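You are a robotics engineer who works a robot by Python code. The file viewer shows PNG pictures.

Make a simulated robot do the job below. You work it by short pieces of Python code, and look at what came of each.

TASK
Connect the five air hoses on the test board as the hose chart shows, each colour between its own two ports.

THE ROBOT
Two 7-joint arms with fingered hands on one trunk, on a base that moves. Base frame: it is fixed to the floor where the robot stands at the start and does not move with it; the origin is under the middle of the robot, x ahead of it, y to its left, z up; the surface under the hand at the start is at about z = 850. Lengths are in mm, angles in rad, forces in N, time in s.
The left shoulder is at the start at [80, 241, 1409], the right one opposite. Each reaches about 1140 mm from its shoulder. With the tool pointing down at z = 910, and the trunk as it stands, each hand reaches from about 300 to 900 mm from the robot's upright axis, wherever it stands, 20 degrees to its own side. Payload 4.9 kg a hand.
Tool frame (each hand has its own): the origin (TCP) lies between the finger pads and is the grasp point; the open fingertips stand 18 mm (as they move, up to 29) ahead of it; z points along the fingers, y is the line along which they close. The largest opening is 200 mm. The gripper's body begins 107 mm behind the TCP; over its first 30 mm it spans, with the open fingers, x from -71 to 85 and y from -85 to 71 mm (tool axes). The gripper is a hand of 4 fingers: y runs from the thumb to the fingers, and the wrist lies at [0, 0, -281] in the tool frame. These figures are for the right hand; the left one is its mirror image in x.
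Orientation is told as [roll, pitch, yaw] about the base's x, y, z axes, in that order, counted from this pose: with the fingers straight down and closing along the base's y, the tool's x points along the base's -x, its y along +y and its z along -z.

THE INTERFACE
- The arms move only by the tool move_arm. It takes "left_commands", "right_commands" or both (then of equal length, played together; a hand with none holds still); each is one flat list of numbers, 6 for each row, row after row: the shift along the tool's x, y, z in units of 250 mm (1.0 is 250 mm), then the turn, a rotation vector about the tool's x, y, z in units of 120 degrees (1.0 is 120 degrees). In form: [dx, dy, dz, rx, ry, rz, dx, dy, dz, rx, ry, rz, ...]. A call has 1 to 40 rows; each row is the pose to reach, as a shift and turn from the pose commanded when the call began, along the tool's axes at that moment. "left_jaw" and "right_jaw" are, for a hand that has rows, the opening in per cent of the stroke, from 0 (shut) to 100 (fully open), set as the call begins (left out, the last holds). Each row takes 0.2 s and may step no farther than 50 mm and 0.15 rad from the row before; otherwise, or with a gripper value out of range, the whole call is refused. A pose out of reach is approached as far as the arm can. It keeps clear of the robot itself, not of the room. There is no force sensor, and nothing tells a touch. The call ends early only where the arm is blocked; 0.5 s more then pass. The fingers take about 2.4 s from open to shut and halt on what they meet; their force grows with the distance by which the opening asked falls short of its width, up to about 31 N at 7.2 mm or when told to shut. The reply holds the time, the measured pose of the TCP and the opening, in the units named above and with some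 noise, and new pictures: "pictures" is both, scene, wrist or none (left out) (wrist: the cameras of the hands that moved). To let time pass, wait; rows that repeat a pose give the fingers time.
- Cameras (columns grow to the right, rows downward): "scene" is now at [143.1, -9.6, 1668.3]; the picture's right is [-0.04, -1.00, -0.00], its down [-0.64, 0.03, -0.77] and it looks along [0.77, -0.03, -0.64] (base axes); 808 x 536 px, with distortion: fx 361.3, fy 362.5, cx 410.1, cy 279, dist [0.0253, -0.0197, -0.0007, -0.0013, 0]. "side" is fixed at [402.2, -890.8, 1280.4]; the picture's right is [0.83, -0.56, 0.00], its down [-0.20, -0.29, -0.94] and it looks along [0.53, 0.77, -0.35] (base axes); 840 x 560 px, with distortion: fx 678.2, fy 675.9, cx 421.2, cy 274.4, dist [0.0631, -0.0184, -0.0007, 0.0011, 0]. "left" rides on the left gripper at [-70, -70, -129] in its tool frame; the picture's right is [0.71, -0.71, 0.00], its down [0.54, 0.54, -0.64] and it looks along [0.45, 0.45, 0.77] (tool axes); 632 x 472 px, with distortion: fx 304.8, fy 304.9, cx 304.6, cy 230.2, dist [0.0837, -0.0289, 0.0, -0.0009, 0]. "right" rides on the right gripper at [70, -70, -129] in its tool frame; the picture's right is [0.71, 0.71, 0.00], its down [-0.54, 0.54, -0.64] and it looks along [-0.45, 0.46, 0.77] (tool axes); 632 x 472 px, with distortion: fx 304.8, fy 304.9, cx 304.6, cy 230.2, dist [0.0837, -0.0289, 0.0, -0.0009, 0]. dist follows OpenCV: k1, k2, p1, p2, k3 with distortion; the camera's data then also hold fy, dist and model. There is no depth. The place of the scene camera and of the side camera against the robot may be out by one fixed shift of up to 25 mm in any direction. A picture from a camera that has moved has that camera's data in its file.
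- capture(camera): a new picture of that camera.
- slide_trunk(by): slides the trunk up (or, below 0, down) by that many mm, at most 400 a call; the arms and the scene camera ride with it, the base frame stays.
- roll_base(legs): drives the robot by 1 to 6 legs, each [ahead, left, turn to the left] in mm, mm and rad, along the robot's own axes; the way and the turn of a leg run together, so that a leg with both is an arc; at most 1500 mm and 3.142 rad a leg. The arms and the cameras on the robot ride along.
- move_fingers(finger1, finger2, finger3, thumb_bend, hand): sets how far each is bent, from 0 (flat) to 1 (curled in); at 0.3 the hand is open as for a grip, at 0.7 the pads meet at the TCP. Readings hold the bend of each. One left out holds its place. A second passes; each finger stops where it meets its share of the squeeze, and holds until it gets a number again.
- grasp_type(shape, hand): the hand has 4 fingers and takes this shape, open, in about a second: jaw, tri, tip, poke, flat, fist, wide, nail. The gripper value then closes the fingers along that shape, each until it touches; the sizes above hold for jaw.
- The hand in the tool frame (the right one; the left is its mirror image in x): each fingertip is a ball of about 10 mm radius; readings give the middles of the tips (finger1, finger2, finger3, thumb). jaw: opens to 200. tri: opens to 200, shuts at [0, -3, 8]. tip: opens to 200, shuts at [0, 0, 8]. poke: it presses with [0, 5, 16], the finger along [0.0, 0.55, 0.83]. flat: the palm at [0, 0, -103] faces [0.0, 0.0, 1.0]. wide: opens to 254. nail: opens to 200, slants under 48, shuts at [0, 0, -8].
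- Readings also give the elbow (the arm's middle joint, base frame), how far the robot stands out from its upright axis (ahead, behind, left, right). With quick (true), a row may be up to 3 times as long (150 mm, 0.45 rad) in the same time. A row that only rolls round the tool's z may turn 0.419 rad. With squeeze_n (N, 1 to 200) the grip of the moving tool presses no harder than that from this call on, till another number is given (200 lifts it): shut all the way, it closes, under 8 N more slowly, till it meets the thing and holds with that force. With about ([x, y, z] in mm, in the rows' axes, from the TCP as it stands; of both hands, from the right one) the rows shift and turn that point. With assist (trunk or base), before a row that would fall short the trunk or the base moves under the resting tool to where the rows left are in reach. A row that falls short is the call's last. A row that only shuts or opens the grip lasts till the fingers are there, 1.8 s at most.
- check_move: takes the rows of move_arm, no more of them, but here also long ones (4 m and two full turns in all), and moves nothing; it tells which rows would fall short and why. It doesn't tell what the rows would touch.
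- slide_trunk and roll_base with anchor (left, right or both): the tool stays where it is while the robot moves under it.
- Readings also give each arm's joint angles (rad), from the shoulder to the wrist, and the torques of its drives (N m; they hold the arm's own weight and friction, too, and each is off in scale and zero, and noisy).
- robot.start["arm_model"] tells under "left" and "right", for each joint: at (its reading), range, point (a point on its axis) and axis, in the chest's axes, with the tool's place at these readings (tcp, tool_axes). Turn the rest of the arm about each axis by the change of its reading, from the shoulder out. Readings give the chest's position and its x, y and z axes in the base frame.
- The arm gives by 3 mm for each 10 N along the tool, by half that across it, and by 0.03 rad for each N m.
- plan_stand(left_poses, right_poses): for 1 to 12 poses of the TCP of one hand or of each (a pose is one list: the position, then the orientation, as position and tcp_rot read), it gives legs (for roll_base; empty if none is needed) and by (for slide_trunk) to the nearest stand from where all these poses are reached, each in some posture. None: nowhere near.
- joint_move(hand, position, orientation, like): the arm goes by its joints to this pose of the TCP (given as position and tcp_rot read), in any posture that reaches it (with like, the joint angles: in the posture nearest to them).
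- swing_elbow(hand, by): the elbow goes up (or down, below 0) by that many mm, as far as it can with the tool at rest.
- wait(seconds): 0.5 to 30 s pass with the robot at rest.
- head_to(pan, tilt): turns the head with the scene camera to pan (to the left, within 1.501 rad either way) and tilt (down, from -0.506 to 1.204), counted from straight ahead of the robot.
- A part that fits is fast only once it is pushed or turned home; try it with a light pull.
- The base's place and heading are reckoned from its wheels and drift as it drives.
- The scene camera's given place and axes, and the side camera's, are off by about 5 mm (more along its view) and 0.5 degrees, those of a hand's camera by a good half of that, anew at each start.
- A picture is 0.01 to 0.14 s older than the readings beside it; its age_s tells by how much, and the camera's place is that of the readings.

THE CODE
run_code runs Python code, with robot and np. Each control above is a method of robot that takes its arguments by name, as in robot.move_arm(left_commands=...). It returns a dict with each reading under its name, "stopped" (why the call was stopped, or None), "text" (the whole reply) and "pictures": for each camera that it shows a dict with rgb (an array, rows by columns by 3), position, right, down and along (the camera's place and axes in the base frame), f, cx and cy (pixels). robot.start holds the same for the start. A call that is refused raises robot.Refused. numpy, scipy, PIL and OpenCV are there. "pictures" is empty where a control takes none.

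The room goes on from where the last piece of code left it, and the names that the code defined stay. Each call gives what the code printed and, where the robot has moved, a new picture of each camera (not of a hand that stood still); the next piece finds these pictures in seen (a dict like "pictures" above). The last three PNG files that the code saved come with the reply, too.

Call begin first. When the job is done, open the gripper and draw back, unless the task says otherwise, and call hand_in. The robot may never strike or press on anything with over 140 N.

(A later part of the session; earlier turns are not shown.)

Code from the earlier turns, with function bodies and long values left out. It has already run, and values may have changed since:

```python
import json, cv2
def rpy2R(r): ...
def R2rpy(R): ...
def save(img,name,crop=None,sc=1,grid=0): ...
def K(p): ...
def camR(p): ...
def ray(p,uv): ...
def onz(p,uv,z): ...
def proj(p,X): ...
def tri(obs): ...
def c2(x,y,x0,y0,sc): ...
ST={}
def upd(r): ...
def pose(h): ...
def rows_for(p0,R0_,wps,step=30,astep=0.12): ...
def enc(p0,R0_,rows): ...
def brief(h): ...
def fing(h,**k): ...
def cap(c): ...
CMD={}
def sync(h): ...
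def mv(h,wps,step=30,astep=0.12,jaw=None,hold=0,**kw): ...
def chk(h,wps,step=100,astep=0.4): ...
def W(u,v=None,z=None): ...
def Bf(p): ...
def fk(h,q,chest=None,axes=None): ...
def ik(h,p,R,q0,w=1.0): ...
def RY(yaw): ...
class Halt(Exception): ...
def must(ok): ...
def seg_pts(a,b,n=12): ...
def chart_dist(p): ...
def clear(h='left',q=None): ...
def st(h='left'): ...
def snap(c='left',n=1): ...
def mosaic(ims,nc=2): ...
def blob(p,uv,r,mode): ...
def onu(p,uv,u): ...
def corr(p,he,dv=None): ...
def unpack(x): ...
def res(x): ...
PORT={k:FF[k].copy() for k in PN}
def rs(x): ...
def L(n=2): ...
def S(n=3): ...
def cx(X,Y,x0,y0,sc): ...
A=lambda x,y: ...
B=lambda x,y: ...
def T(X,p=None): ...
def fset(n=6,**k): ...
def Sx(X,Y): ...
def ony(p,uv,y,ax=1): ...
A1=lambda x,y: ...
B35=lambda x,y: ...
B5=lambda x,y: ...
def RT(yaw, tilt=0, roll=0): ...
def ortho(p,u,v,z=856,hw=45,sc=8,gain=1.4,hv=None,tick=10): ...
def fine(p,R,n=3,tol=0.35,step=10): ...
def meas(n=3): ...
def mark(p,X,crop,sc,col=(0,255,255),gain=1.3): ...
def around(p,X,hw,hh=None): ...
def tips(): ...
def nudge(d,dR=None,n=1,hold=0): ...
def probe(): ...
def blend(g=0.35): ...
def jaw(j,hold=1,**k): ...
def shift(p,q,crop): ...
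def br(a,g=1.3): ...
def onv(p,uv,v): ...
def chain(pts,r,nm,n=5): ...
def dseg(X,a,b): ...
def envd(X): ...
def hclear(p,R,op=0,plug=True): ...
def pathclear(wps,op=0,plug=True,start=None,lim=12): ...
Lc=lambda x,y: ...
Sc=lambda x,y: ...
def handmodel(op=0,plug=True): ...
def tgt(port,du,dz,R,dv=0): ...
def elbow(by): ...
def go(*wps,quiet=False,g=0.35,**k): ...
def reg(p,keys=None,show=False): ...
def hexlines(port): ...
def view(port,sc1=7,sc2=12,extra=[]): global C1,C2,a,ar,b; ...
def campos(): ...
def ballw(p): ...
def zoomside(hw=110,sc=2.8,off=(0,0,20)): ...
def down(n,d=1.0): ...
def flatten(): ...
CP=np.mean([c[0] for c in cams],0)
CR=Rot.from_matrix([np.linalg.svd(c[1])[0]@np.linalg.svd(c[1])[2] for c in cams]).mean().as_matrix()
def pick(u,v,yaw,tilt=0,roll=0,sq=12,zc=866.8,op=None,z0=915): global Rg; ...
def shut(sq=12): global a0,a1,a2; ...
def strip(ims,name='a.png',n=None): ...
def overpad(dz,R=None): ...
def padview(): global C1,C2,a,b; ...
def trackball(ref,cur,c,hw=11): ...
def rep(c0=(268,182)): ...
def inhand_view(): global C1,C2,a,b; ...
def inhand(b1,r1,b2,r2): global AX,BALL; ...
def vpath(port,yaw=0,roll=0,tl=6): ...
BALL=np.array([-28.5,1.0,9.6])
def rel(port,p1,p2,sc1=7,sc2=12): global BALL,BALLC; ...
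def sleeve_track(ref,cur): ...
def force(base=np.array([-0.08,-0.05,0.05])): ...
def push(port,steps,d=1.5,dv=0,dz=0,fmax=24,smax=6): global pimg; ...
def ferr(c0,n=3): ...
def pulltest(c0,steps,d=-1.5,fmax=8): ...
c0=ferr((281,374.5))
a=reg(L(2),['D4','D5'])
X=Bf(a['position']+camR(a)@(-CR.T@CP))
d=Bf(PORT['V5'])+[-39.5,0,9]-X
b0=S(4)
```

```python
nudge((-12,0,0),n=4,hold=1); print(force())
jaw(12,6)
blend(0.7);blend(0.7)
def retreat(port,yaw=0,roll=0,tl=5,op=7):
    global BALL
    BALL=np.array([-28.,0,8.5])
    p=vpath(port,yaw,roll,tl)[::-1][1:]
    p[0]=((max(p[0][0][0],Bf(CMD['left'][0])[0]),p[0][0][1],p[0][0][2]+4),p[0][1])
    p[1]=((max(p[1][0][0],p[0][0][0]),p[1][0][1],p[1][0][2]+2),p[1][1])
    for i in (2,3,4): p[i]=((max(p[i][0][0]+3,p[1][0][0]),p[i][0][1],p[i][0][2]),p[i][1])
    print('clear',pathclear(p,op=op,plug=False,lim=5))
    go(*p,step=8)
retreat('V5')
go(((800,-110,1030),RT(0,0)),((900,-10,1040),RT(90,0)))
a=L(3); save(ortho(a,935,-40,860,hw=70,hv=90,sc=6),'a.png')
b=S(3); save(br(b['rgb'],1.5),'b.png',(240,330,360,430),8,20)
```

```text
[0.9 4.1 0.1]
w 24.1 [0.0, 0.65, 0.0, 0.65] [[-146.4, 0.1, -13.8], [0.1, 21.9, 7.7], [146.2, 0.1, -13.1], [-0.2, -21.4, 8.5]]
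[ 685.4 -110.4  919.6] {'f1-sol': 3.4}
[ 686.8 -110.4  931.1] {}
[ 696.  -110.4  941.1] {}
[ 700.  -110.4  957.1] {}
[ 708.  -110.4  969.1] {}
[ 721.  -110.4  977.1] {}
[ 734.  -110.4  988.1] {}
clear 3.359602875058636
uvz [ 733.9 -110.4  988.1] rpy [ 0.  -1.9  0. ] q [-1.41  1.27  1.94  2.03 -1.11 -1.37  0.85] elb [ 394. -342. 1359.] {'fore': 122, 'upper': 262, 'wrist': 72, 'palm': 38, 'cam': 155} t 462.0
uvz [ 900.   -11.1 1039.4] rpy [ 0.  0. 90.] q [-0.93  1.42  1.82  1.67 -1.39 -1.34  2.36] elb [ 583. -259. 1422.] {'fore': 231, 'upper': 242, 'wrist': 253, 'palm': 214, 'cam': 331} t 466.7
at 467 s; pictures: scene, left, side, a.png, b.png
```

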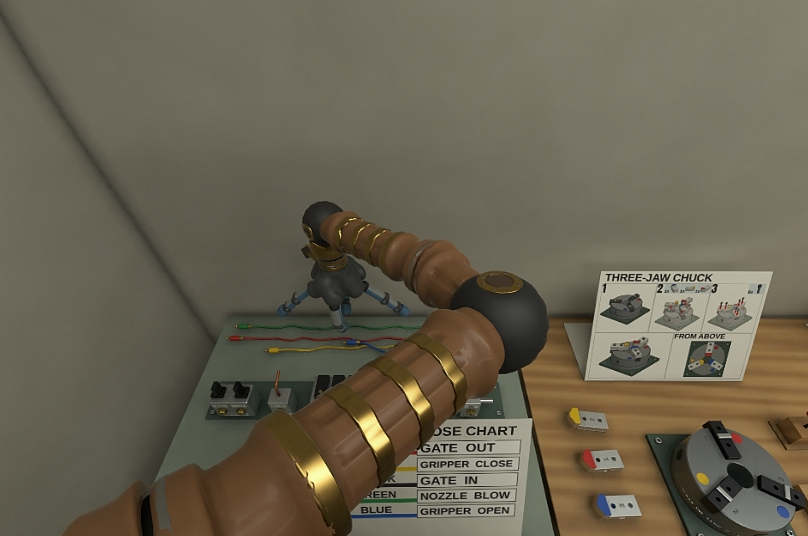

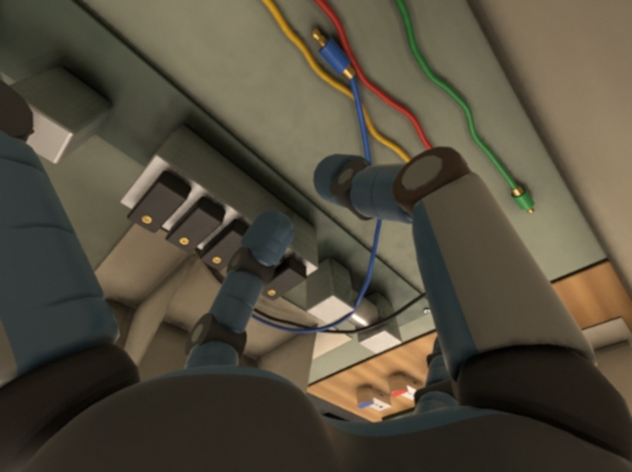

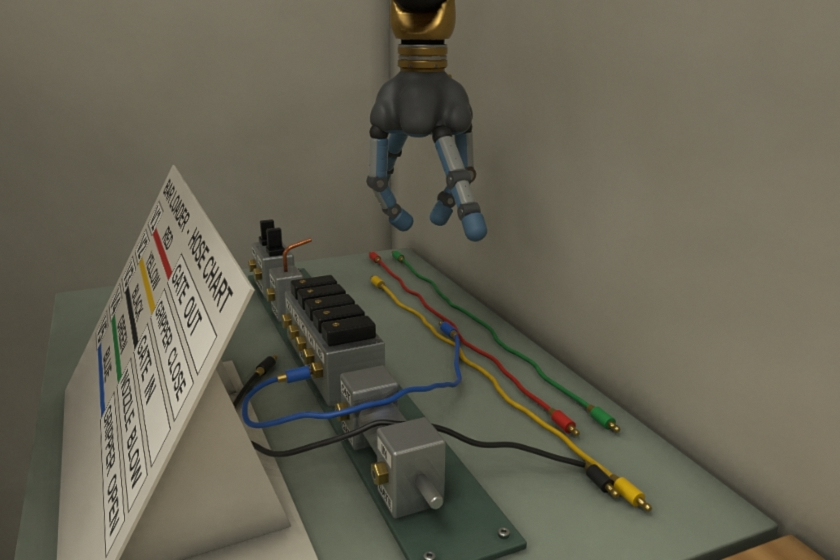

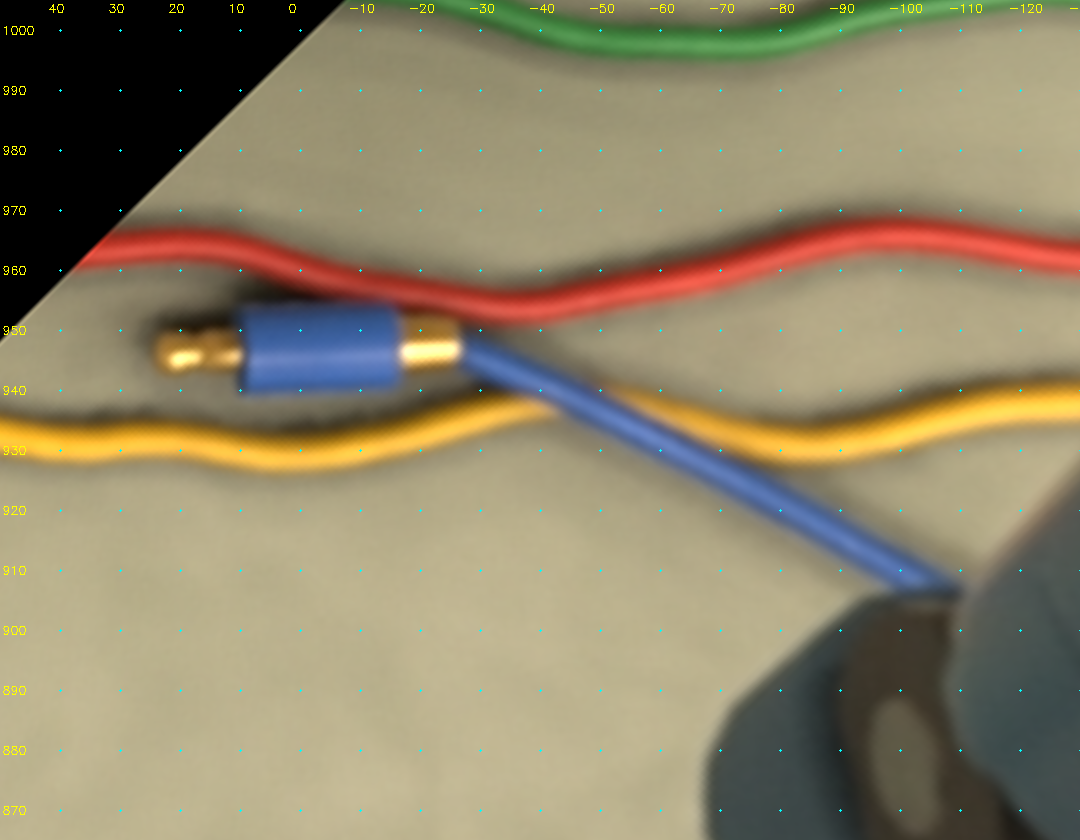

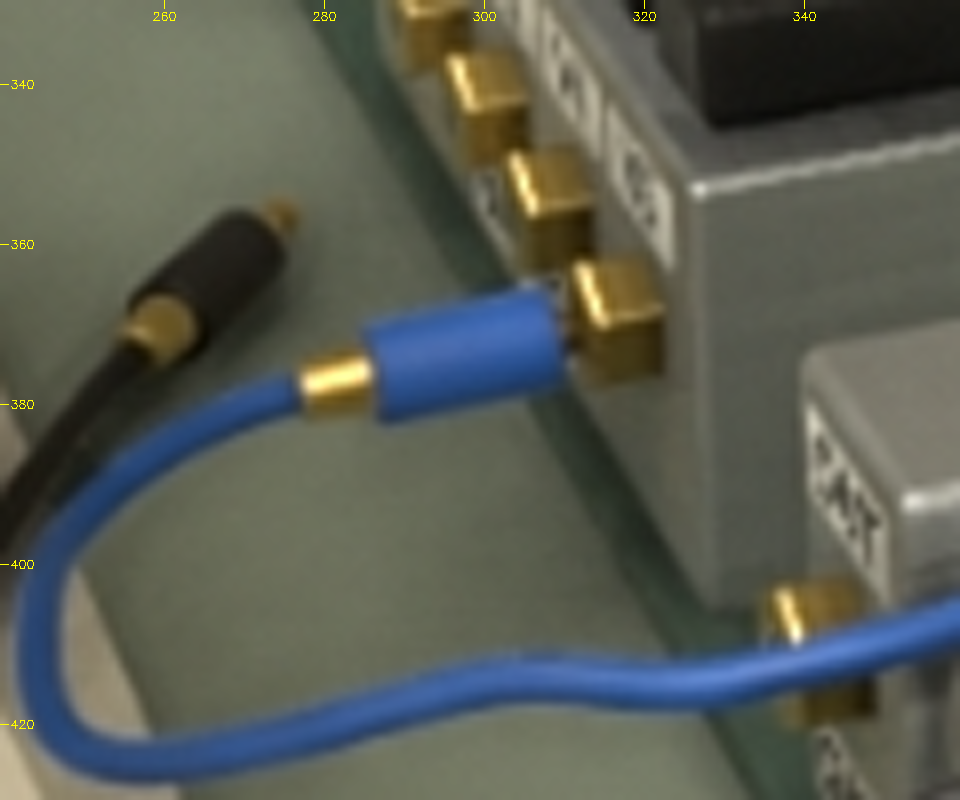

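```python
def cmask(p,col):
    x=p['rgb'].astype(float);R_,G_,B_=x[...,0],x[...,1],x[...,2];s_=x.sum(2)+1
    if col=='blue': m=(B_-R_)/s_>0.24
    elif col=='red': m=(R_-G_)/s_>0.3
    elif col=='green': m=(G_-R_)/s_>0.17
    elif col=='yellow': m=((R_-B_)/s_>0.36)&(G_/R_.clip(1)>0.6)
    else: m=(s_<150)&(np.abs(R_-B_)<16)
    return cv2.GaussianBlur(m.astype(np.float32),(0,0),1.0)
def samp(m,uv):
    uv=np.atleast_2d(uv).astype(np.float32); return cv2.remap(m,uv[:,:1],uv[:,1:],cv2.INTER_LINEAR)[:,0]
def trace(pa,pb,col,pts):
    ma,mb=cmask(pa,col),cmask(pb,col);out=[]
    for uv in pts:
        w=ma[int(uv[1])-4:int(uv[1])+5,int(uv[0])-4:int(uv[0])+5];Y,X=np.mgrid[-4:5,-4:5]
        if w.sum()>0.5: uv=np.array([int(uv[0])+(w*X).sum()/w.sum(),int(uv[1])+(w*Y).sum()/w.sum()])
        zs=np.arange(848,1000,0.5);P=np.array([onz(pa,uv,z) for z in (848,1000)]);P=P[0]+(P[1]-P[0])*((zs-848)/152)[:,None]
        sc_=samp(mb,proj(pb,P)); pk=[i for i in range(1,len(zs)-1) if sc_[i]>0.35 and sc_[i]==sc_[max(0,i-12):i+13].max()]
        print(np.round(uv,1),[Bf(P[i]).round(1).tolist() for i in pk[:3]])
trace(a,b,'blue',[(357,100),(363,130),(368,155),(379,228),(374,255),(366,285),(356,308),(335,324),(305,330),(275,325)])
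```

```text
[357 100] [[937.8, -47.5, 855.0]]
[363 130] [[925.4, -70.6, 866.0]]
[368 155] [[915.9, -86.8, 884.0]]
[377.8 226.9] [[864.7, -176.0, 877.0], [882.9, -135.4, 927.5]]
[373.  251.8] [[841.0, -194.0, 890.5], [863.4, -150.0, 939.0]]
[366 285] [[806.3, -219.8, 908.5]]
[356 308] [[774.0, -236.9, 919.0]]
[335 324] [[729.5, -244.5, 919.5]]
[305 330] [[683.6, -230.1, 915.0]]
[275 325] [[643.9, -204.6, 900.0], [680.9, -174.7, 930.5], [681.5, -174.2, 931.0]]
at 467 s; pictures: none, as the robot has not moved
```

```python
jaw(15,4)
Rg=RT(58,0,0)
go(((885,-140,1000),Rg),((880,-150,930),Rg),step=18)
a=L(2);b=S(3)
save(ortho(a,885,-145,870,hw=50,hv=60,sc=7),'a.png')
m=cmask(a,'blue'); pts=[]
for y in range(20,200,20):
    x=m[y,200:420].argmax()+200
    if m[y,x]>0.5: pts.append((x,y))
trace(a,b,'blue',pts)
```

```text
w 29.6 [0.0, 0.64, 0.0, 0.64] [[-146.5, 0.6, -13.4], [0.1, 24.9, 8.2], [146.2, 0.1, -13.1], [-0.1, -25.9, 7.6]]
uvz [ 880.5 -150.4  928.9] rpy [-0.2  0.3 58.1] q [-1.09  1.28  1.9   1.48 -1.28 -1.23  2.09] elb [ 518. -291. 1363.] {'fore': 137, 'upper': 197, 'wrist': 220, 'palm': 197, 'cam': 338} t 471.3
[213.  80.] []
[234.   99.9] []
[262.8 120.2] [[899.4, -120.3, 864.5]]
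[293. 140.] [[891.7, -141.5, 866.0]]
[311.7 160.1] [[884.7, -155.8, 874.5]]
at 471 s; pictures: scene, left, side, a.png
```

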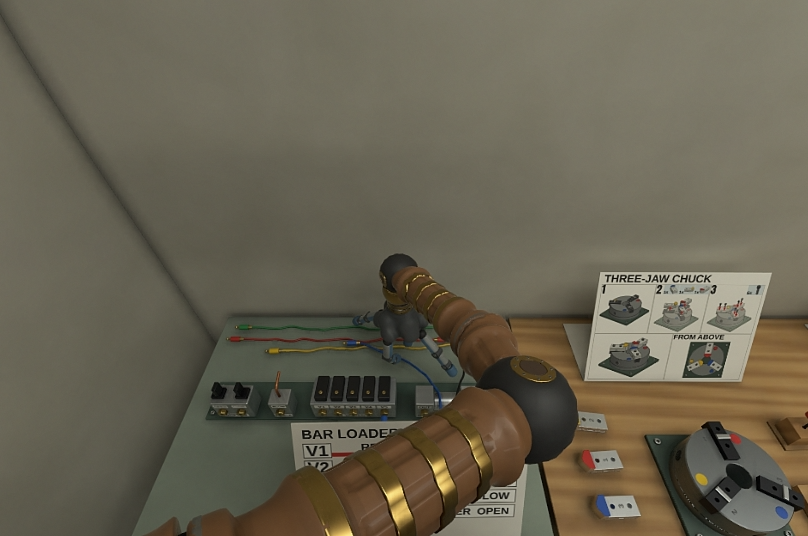

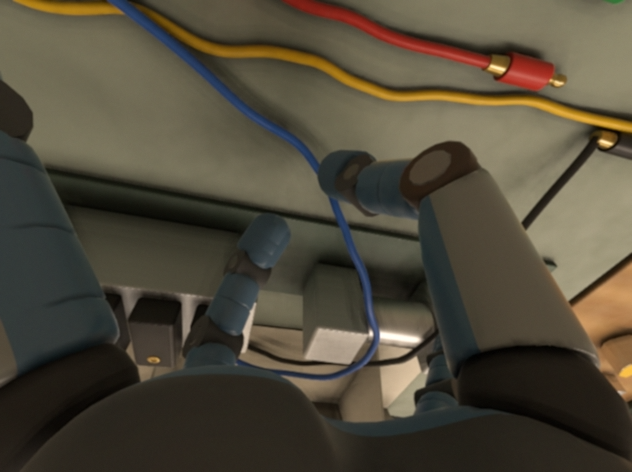

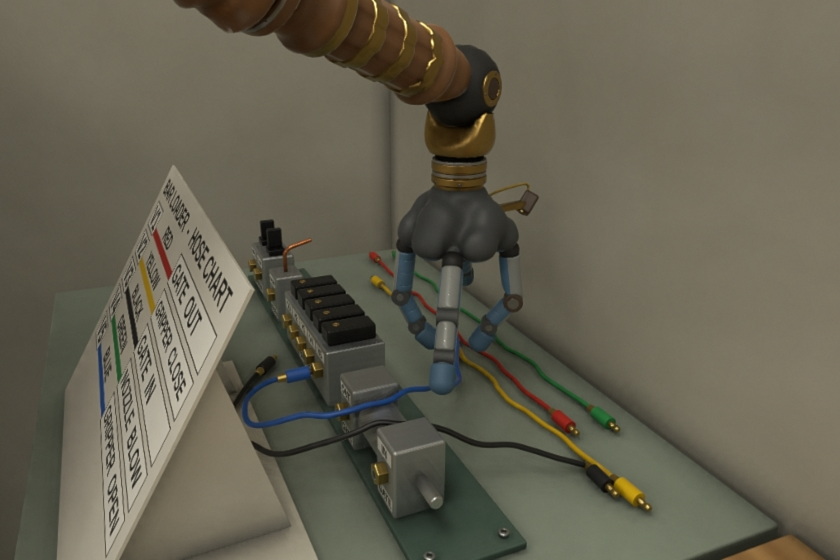

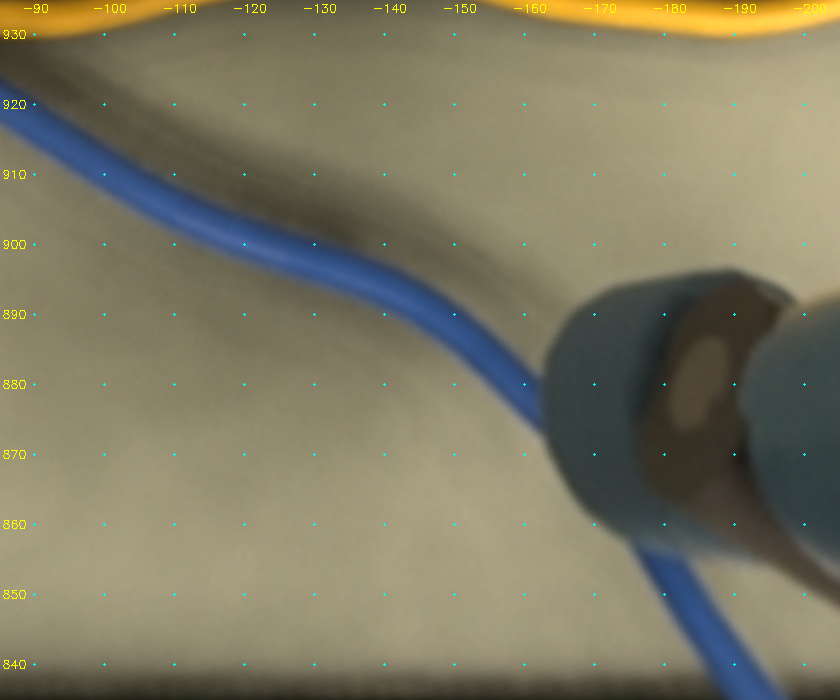

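```python
go(((886,-151,900),Rg),((886,-151,876),Rg),step=10)
jaw(0,8,squeeze_n=6)
a0=L(1)
go(((884,-150,930),Rg),((880,-130,1010),RT(75,0)),((868,-120,1020),RT(95,0)),step=12)
a1=L(1); strip([a0,a1]); print(ST['left_fingertips'])
```

```text
uvz [ 886.2 -151.4  875.9] rpy [ 0.2 -0.2 58.1] q [-1.05  1.21  1.93  1.36 -1.27 -1.16  2.15] elb [ 526. -271. 1336.] {'fore': 102, 'upper': 165, 'wrist': 225, 'palm': 219, 'cam': 356} t 473.5
w 0.0 [0.25, 0.67, 0.26, 0.7] [[-115.9, -0.3, 6.4], [0.0, 9.1, 11.9], [114.7, 0.1, 6.4], [0.5, -7.2, 10.1]]
uvz [ 868.7 -118.7 1019.6] rpy [-0.2  0.2 95.2] q [-1.11  1.42  1.88  1.67 -1.38 -1.29  2.62] elb [ 518. -308. 1425.] {'fore': 206, 'upper': 256, 'wrist': 216, 'palm': 179, 'cam': 289} t 480.7
[[-115.9, -0.3, 6.4], [0.0, 9.1, 11.9], [115.4, -0.5, 6.2], [0.5, -7.2, 10.1]]
at 481 s; pictures: scene, left, side, a.png
```

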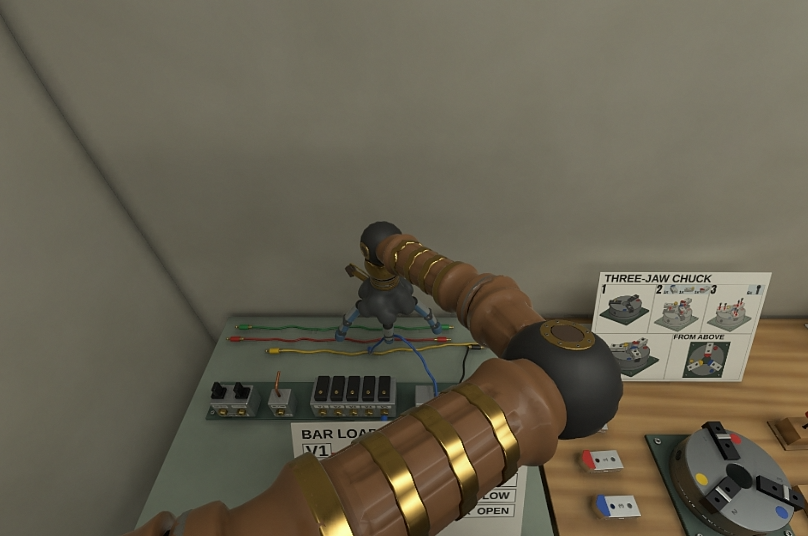

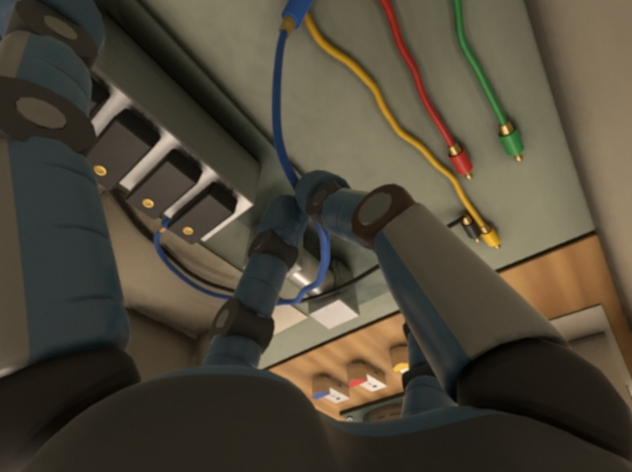

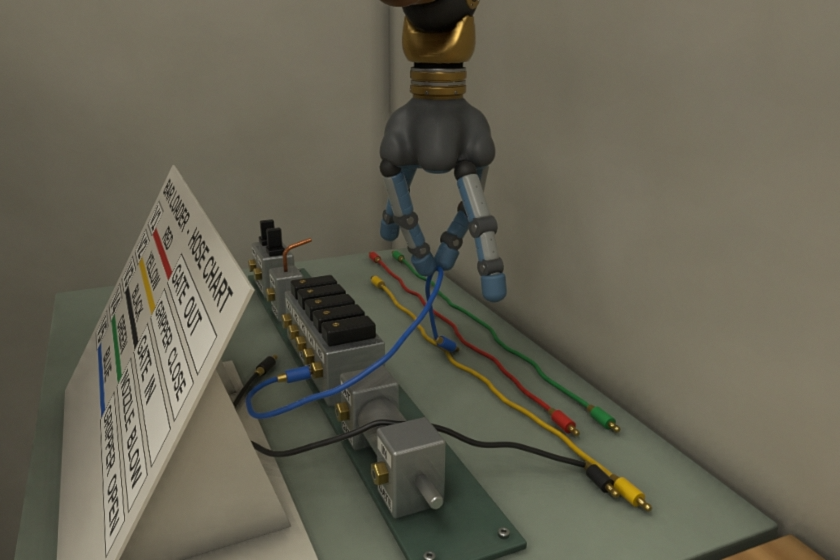

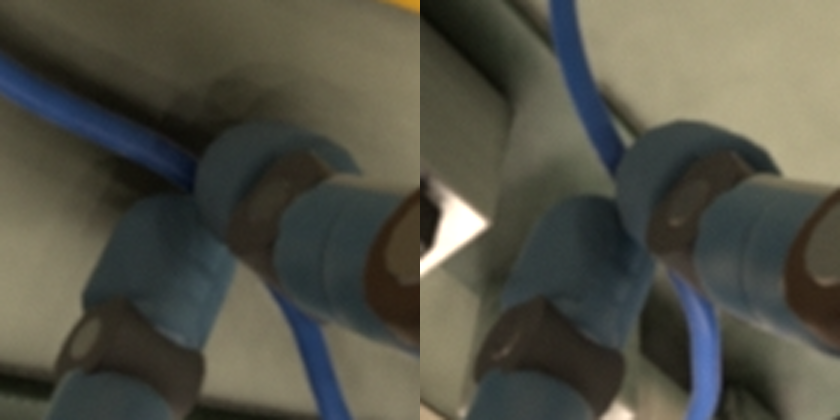

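```python
go(((860,-110,1065),RT(100,0)),((855,-60,1065),RT(100,0)),step=10)
upd(robot.wait(seconds=1.5))
a=L(2);b=S(3)
save(np.hstack([br(a['rgb'][0:220,200:420]),cv2.resize(br(b['rgb'][220:380,350:510]),(220,220))]),'a.png',None,3)
```

```text
uvz [ 855.1  -60.6 1065.3] rpy [ 0.2  0.  99.8] q [-1.08  1.47  1.84  1.8  -1.4  -1.34  2.55] elb [ 534. -299. 1450.] {'fore': 241, 'upper': 277, 'wrist': 221, 'palm': 177, 'cam': 279} t 484.0
at 487 s; pictures: scene, left, side, a.png
```

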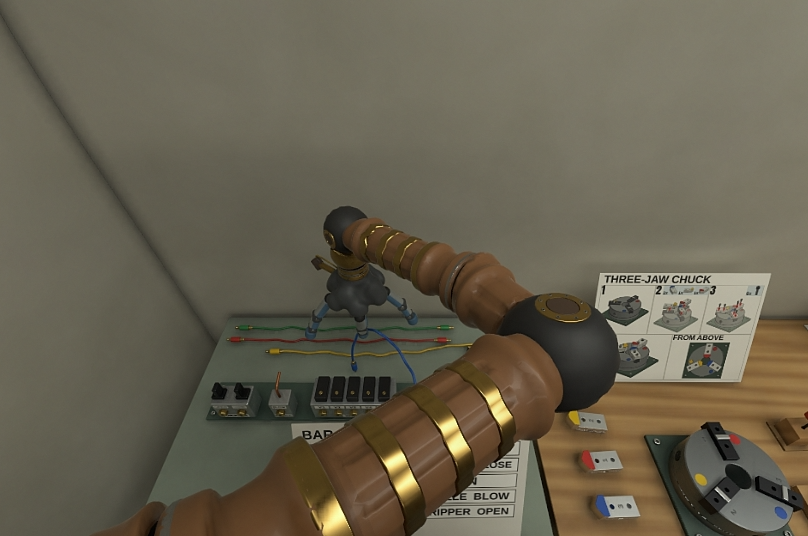

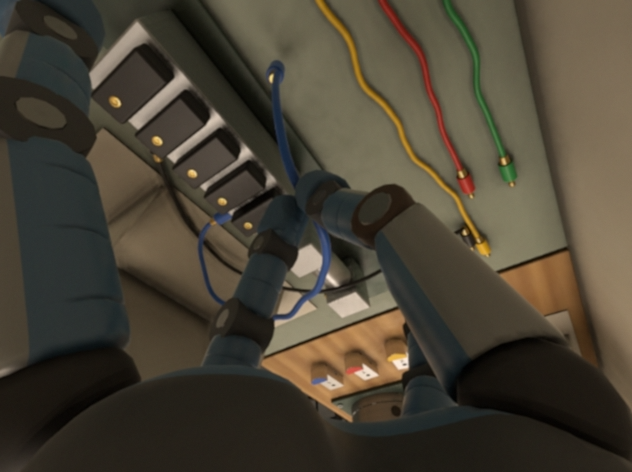

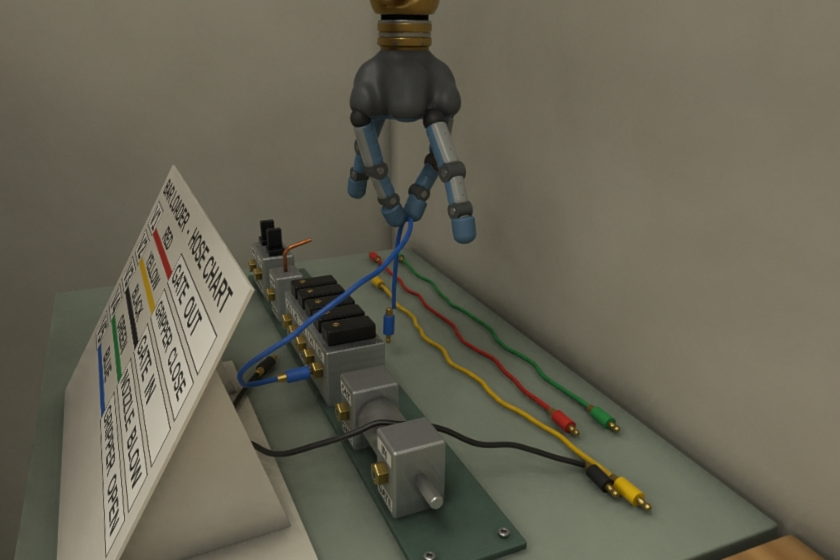

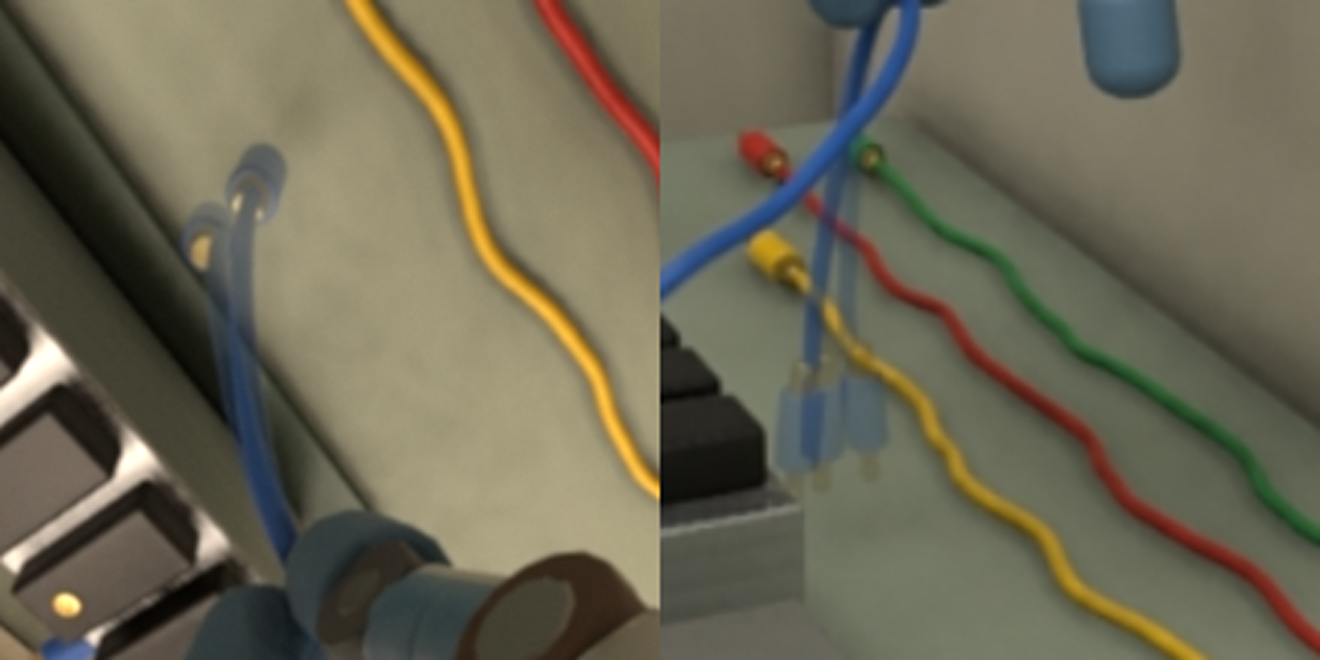

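```python
go(((874,-30,1065),RT(97,0)),step=8)
upd(robot.wait(seconds=4))
go(((874,-45,1035),RT(95,0)),((874,-90,1005),RT(92,0)),((874,-135,950),RT(85,0)),((876,-155,895),RT(75,0)),step=10)
jaw(12,6)
go(((878,-150,960),RT(80,0)),((885,-30,1010),RT(90,0)))
a=L(3); save(ortho(a,885,-20,857,hw=65,hv=80,sc=7),'a.png')
```

```text
uvz [ 874.2  -30.5 1065.4] rpy [-0.1 -0.2 97.1] q [-1.    1.48  1.83  1.77 -1.42 -1.34  2.47] elb [ 561. -284. 1447.] {'fore': 247, 'upper': 268, 'wrist': 238, 'palm': 195, 'cam': 302} t 491.0
uvz [ 874.9 -154.7  894.8] rpy [ 0.1 -0.2 74.9] q [-1.08  1.25  1.94  1.42 -1.28 -1.17  2.42] elb [ 515. -284. 1345.] {'fore': 115, 'upper': 183, 'wrist': 218, 'palm': 205, 'cam': 333} t 501.9
w 25.1 [0.0, 0.65, 0.0, 0.65] [[-145.8, -0.3, -12.4], [0.2, 22.4, 8.1], [145.5, 0.2, -13.0], [0.0, -21.5, 8.6]]
uvz [ 885.2  -30.8 1010. ] rpy [ 0.  -0.1 90.2] q [-0.97  1.39  1.86  1.67 -1.35 -1.3   2.38] elb [ 569. -270. 1411.] {'fore': 205, 'upper': 230, 'wrist': 231, 'palm': 196, 'cam': 313} t 506.6
at 507 s; pictures: scene, left, side, a.png
```

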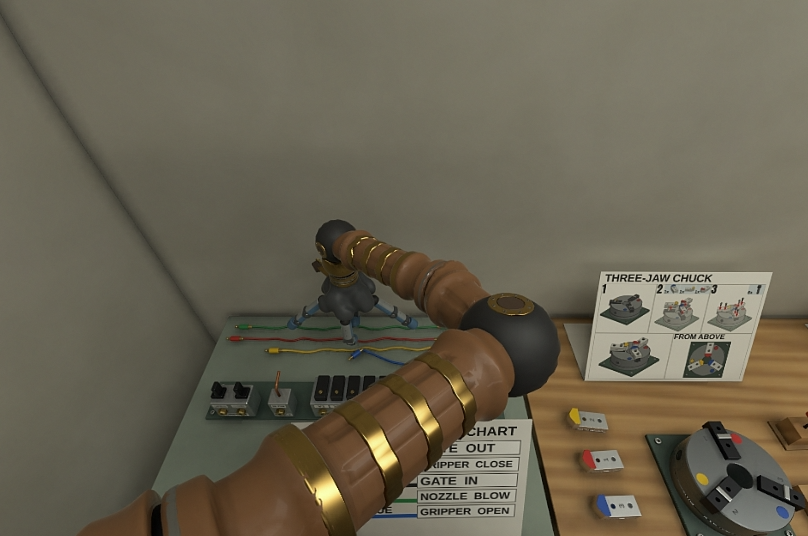

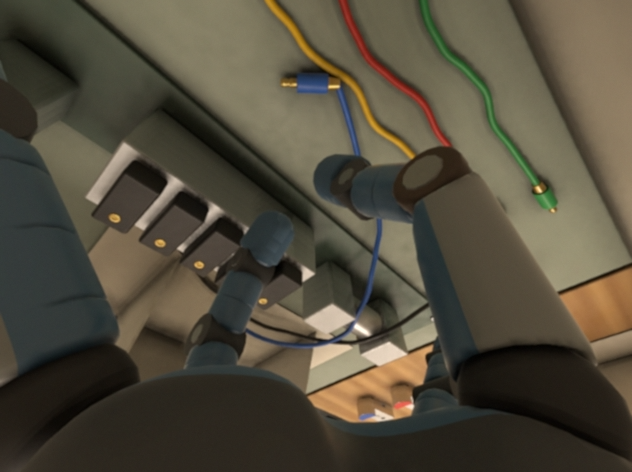

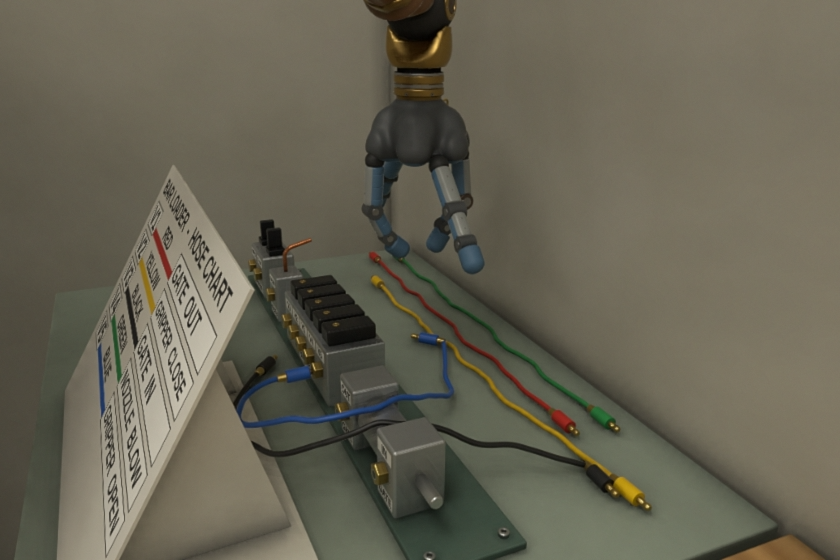

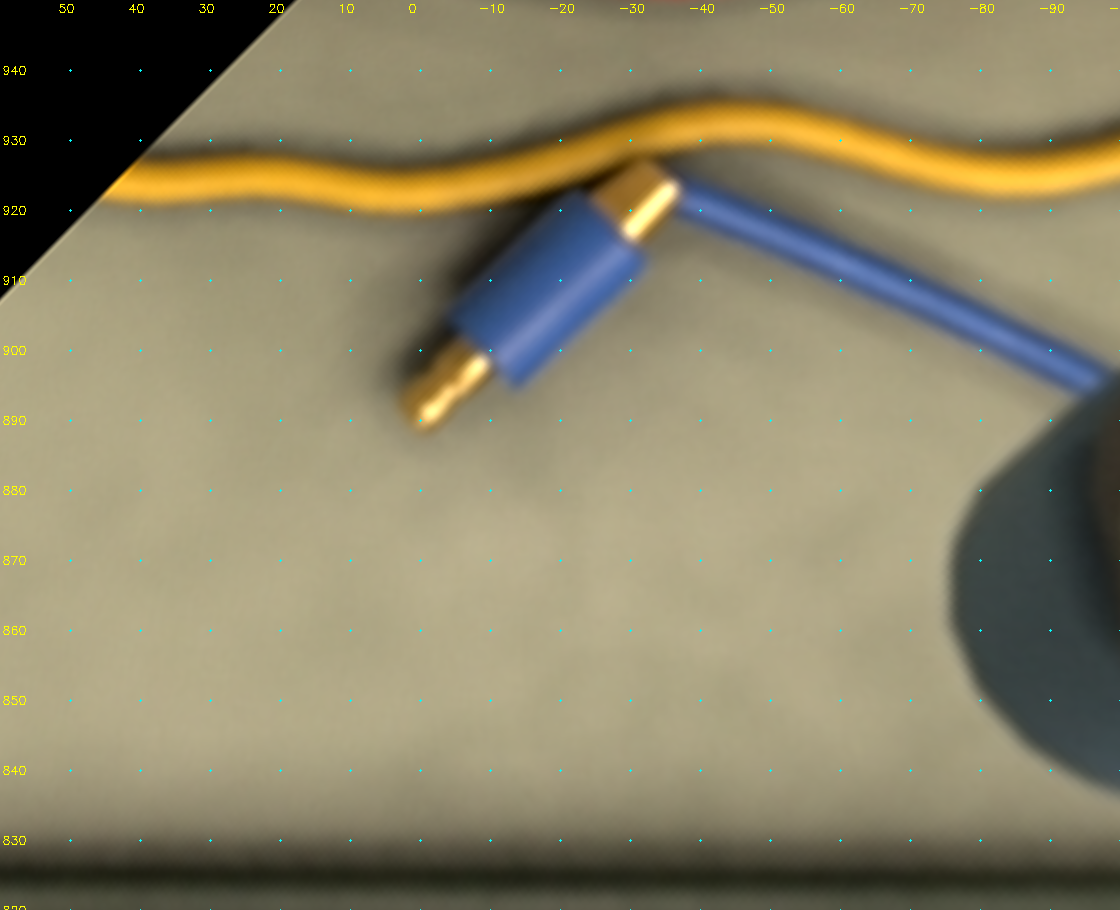

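```python
names="upd pose sync mv must chk go blend nudge st clear elbow RY RT jaw fset flatten tips force L S cap save br mosaic strip mark around ortho cx tri proj ray onz onu onv T blob shift reg view rel ballw push pulltest ferr sleeve_track trackball tgt vpath retreat pathclear hclear pick shut overpad padview inhand_view cmask trace ik fk".split()
a=L(3); b=S(3)
save(ortho(a,885,-40,857,hw=120,hv=170,sc=3.2,tick=20),'a.png')
save(br(b['rgb'],1.4),'b.png',crop=(200,150,700,450),sc=2.4)
save(br(a['rgb'],1.3),'c.png',sc=1.6)
```

```text
at 507 s; pictures: a.png, b.png, c.png
```

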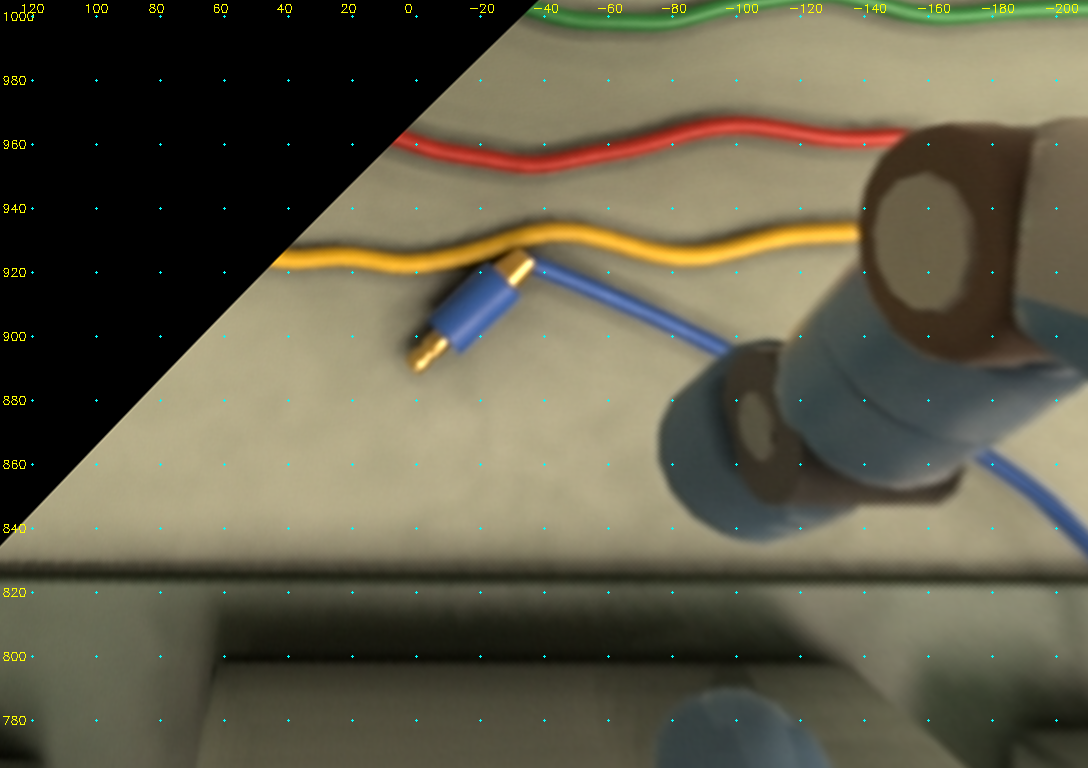

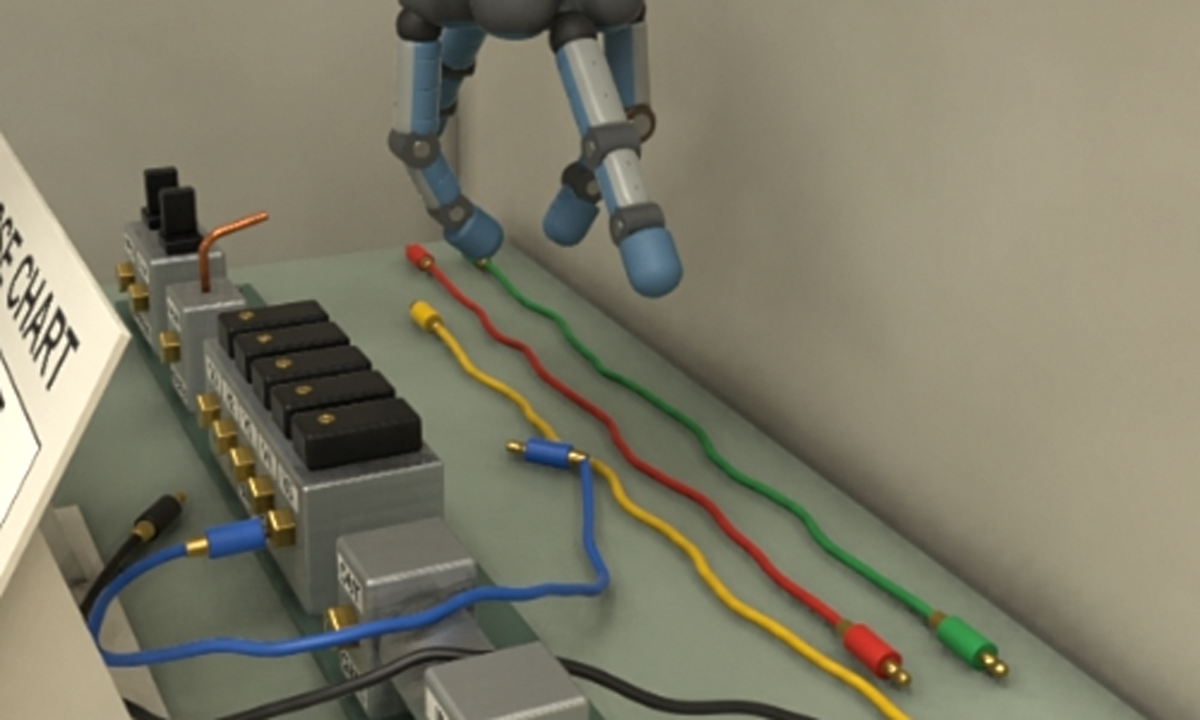

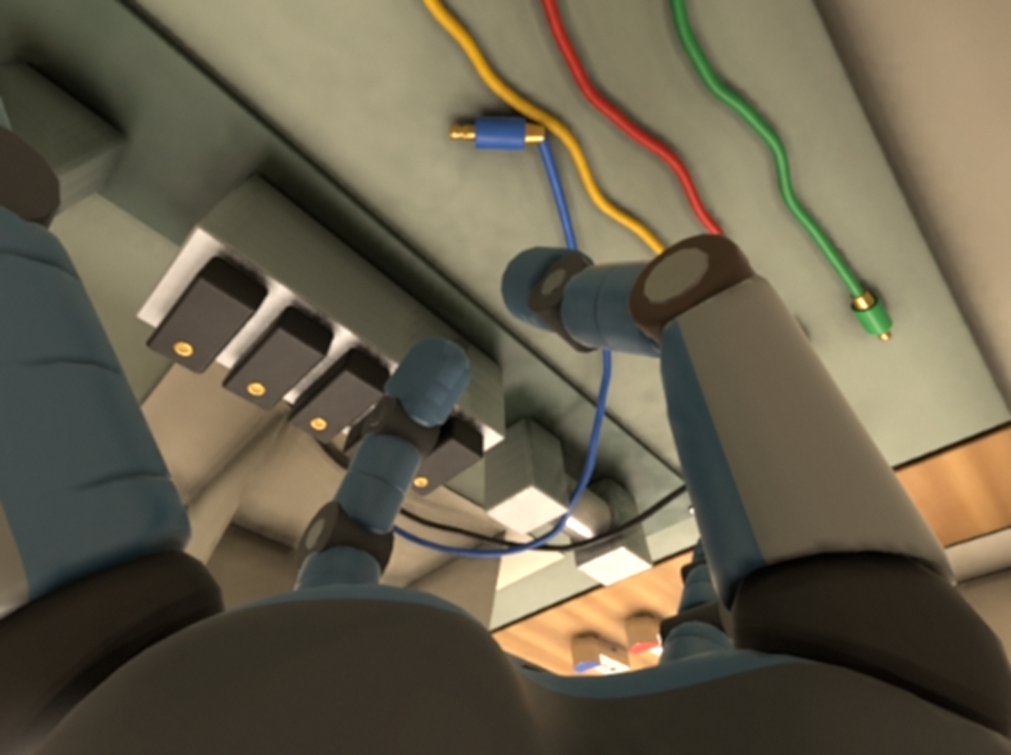

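```python
pts=[np.array(p)/1.6 for p in [(546,150),(553,175),(560,200),(566,222),(571,240),(606,365),(602,400),(595,445),(585,485),(570,515),(545,538),(510,550),(470,553),(430,547)]]
trace(a,b,'blue',pts)
```

```text
[342.   93.6] [[920.5, -44.4, 850.5]]
[347.2 110.3] [[915.3, -57.0, 855.5]]
[350.5 122.7] [[911.4, -65.4, 862.0]]
[353.8 138.8] [[902.4, -83.0, 853.0], [905.2, -76.7, 868.0]]
[356.9 150. ] [[898.3, -92.0, 858.0], [901.2, -85.5, 872.0]]
[379.  231.6] [[855.4, -184.2, 868.5], [860.0, -174.0, 881.0], [866.9, -158.8, 899.5]]
[375.5 250. ] [[839.6, -195.7, 879.0]]
[371.9 278.1] [[816.1, -215.2, 895.5], [840.4, -171.1, 938.0]]
[365.6 303.1] [[790.4, -232.9, 908.5], [819.1, -186.0, 948.5]]
[356.2 321.9] [[766.1, -242.8, 918.5]]
[340.6 336.2] [[732.7, -251.7, 920.0]]
[318.8 343.8] [[696.6, -248.6, 917.0]]
[293.8 345.6] [[666.7, -230.3, 915.0]]
[268.8 341.9] [[636.1, -210.2, 905.0], [678.3, -177.4, 936.0]]
at 507 s; pictures: none, as the robot has not moved
```

```python
jaw(7,3)
go(((897,-95,930),78),step=20)
go(((897,-95,895),78),step=12)
a=L(2);b=S(3)
save(np.hstack([mark(a,[],(220,100,400,280),4),mark(b,[],around(b,W(897,-95,870),45),8,gain=1.7)]),'a.png')
trace(a,b,'blue',[proj(a,W(x)) for x in [(911,-65,858),(905,-78,860),(898,-92,862)]])
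```

```text
w 13.5 [0.0, 0.68, 0.0, 0.67] [[-142.0, -0.4, -9.0], [0.2, 16.1, 8.3], [143.3, -0.5, -10.9], [0.1, -16.1, 8.2]]
uvz [898.3 -95.6 930. ] rpy [ 0.3 -0.3 78. ] q [-1.    1.29  1.92  1.47 -1.31 -1.22  2.35] elb [ 552. -268. 1363.] {'fore': 150, 'upper': 190, 'wrist': 238, 'palm': 214, 'cam': 342} t 509.9
uvz [897.1 -95.7 894.7] rpy [-0.3  0.2 78. ] q [-0.98  1.25  1.94  1.43 -1.27 -1.18  2.36] elb [ 550. -258. 1346.] {'fore': 127, 'upper': 171, 'wrist': 235, 'palm': 221, 'cam': 347} t 511.0
[270.4 133.3] [[909.9, -64.4, 856.0]]
[286.3 155.5] [[904.1, -78.4, 858.0]]
[300.1 177.6] [[896.8, -92.8, 859.5], [897.0, -92.6, 860.0], [897.3, -92.5, 860.5]]
at 511 s; pictures: scene, left, side, a.png
```

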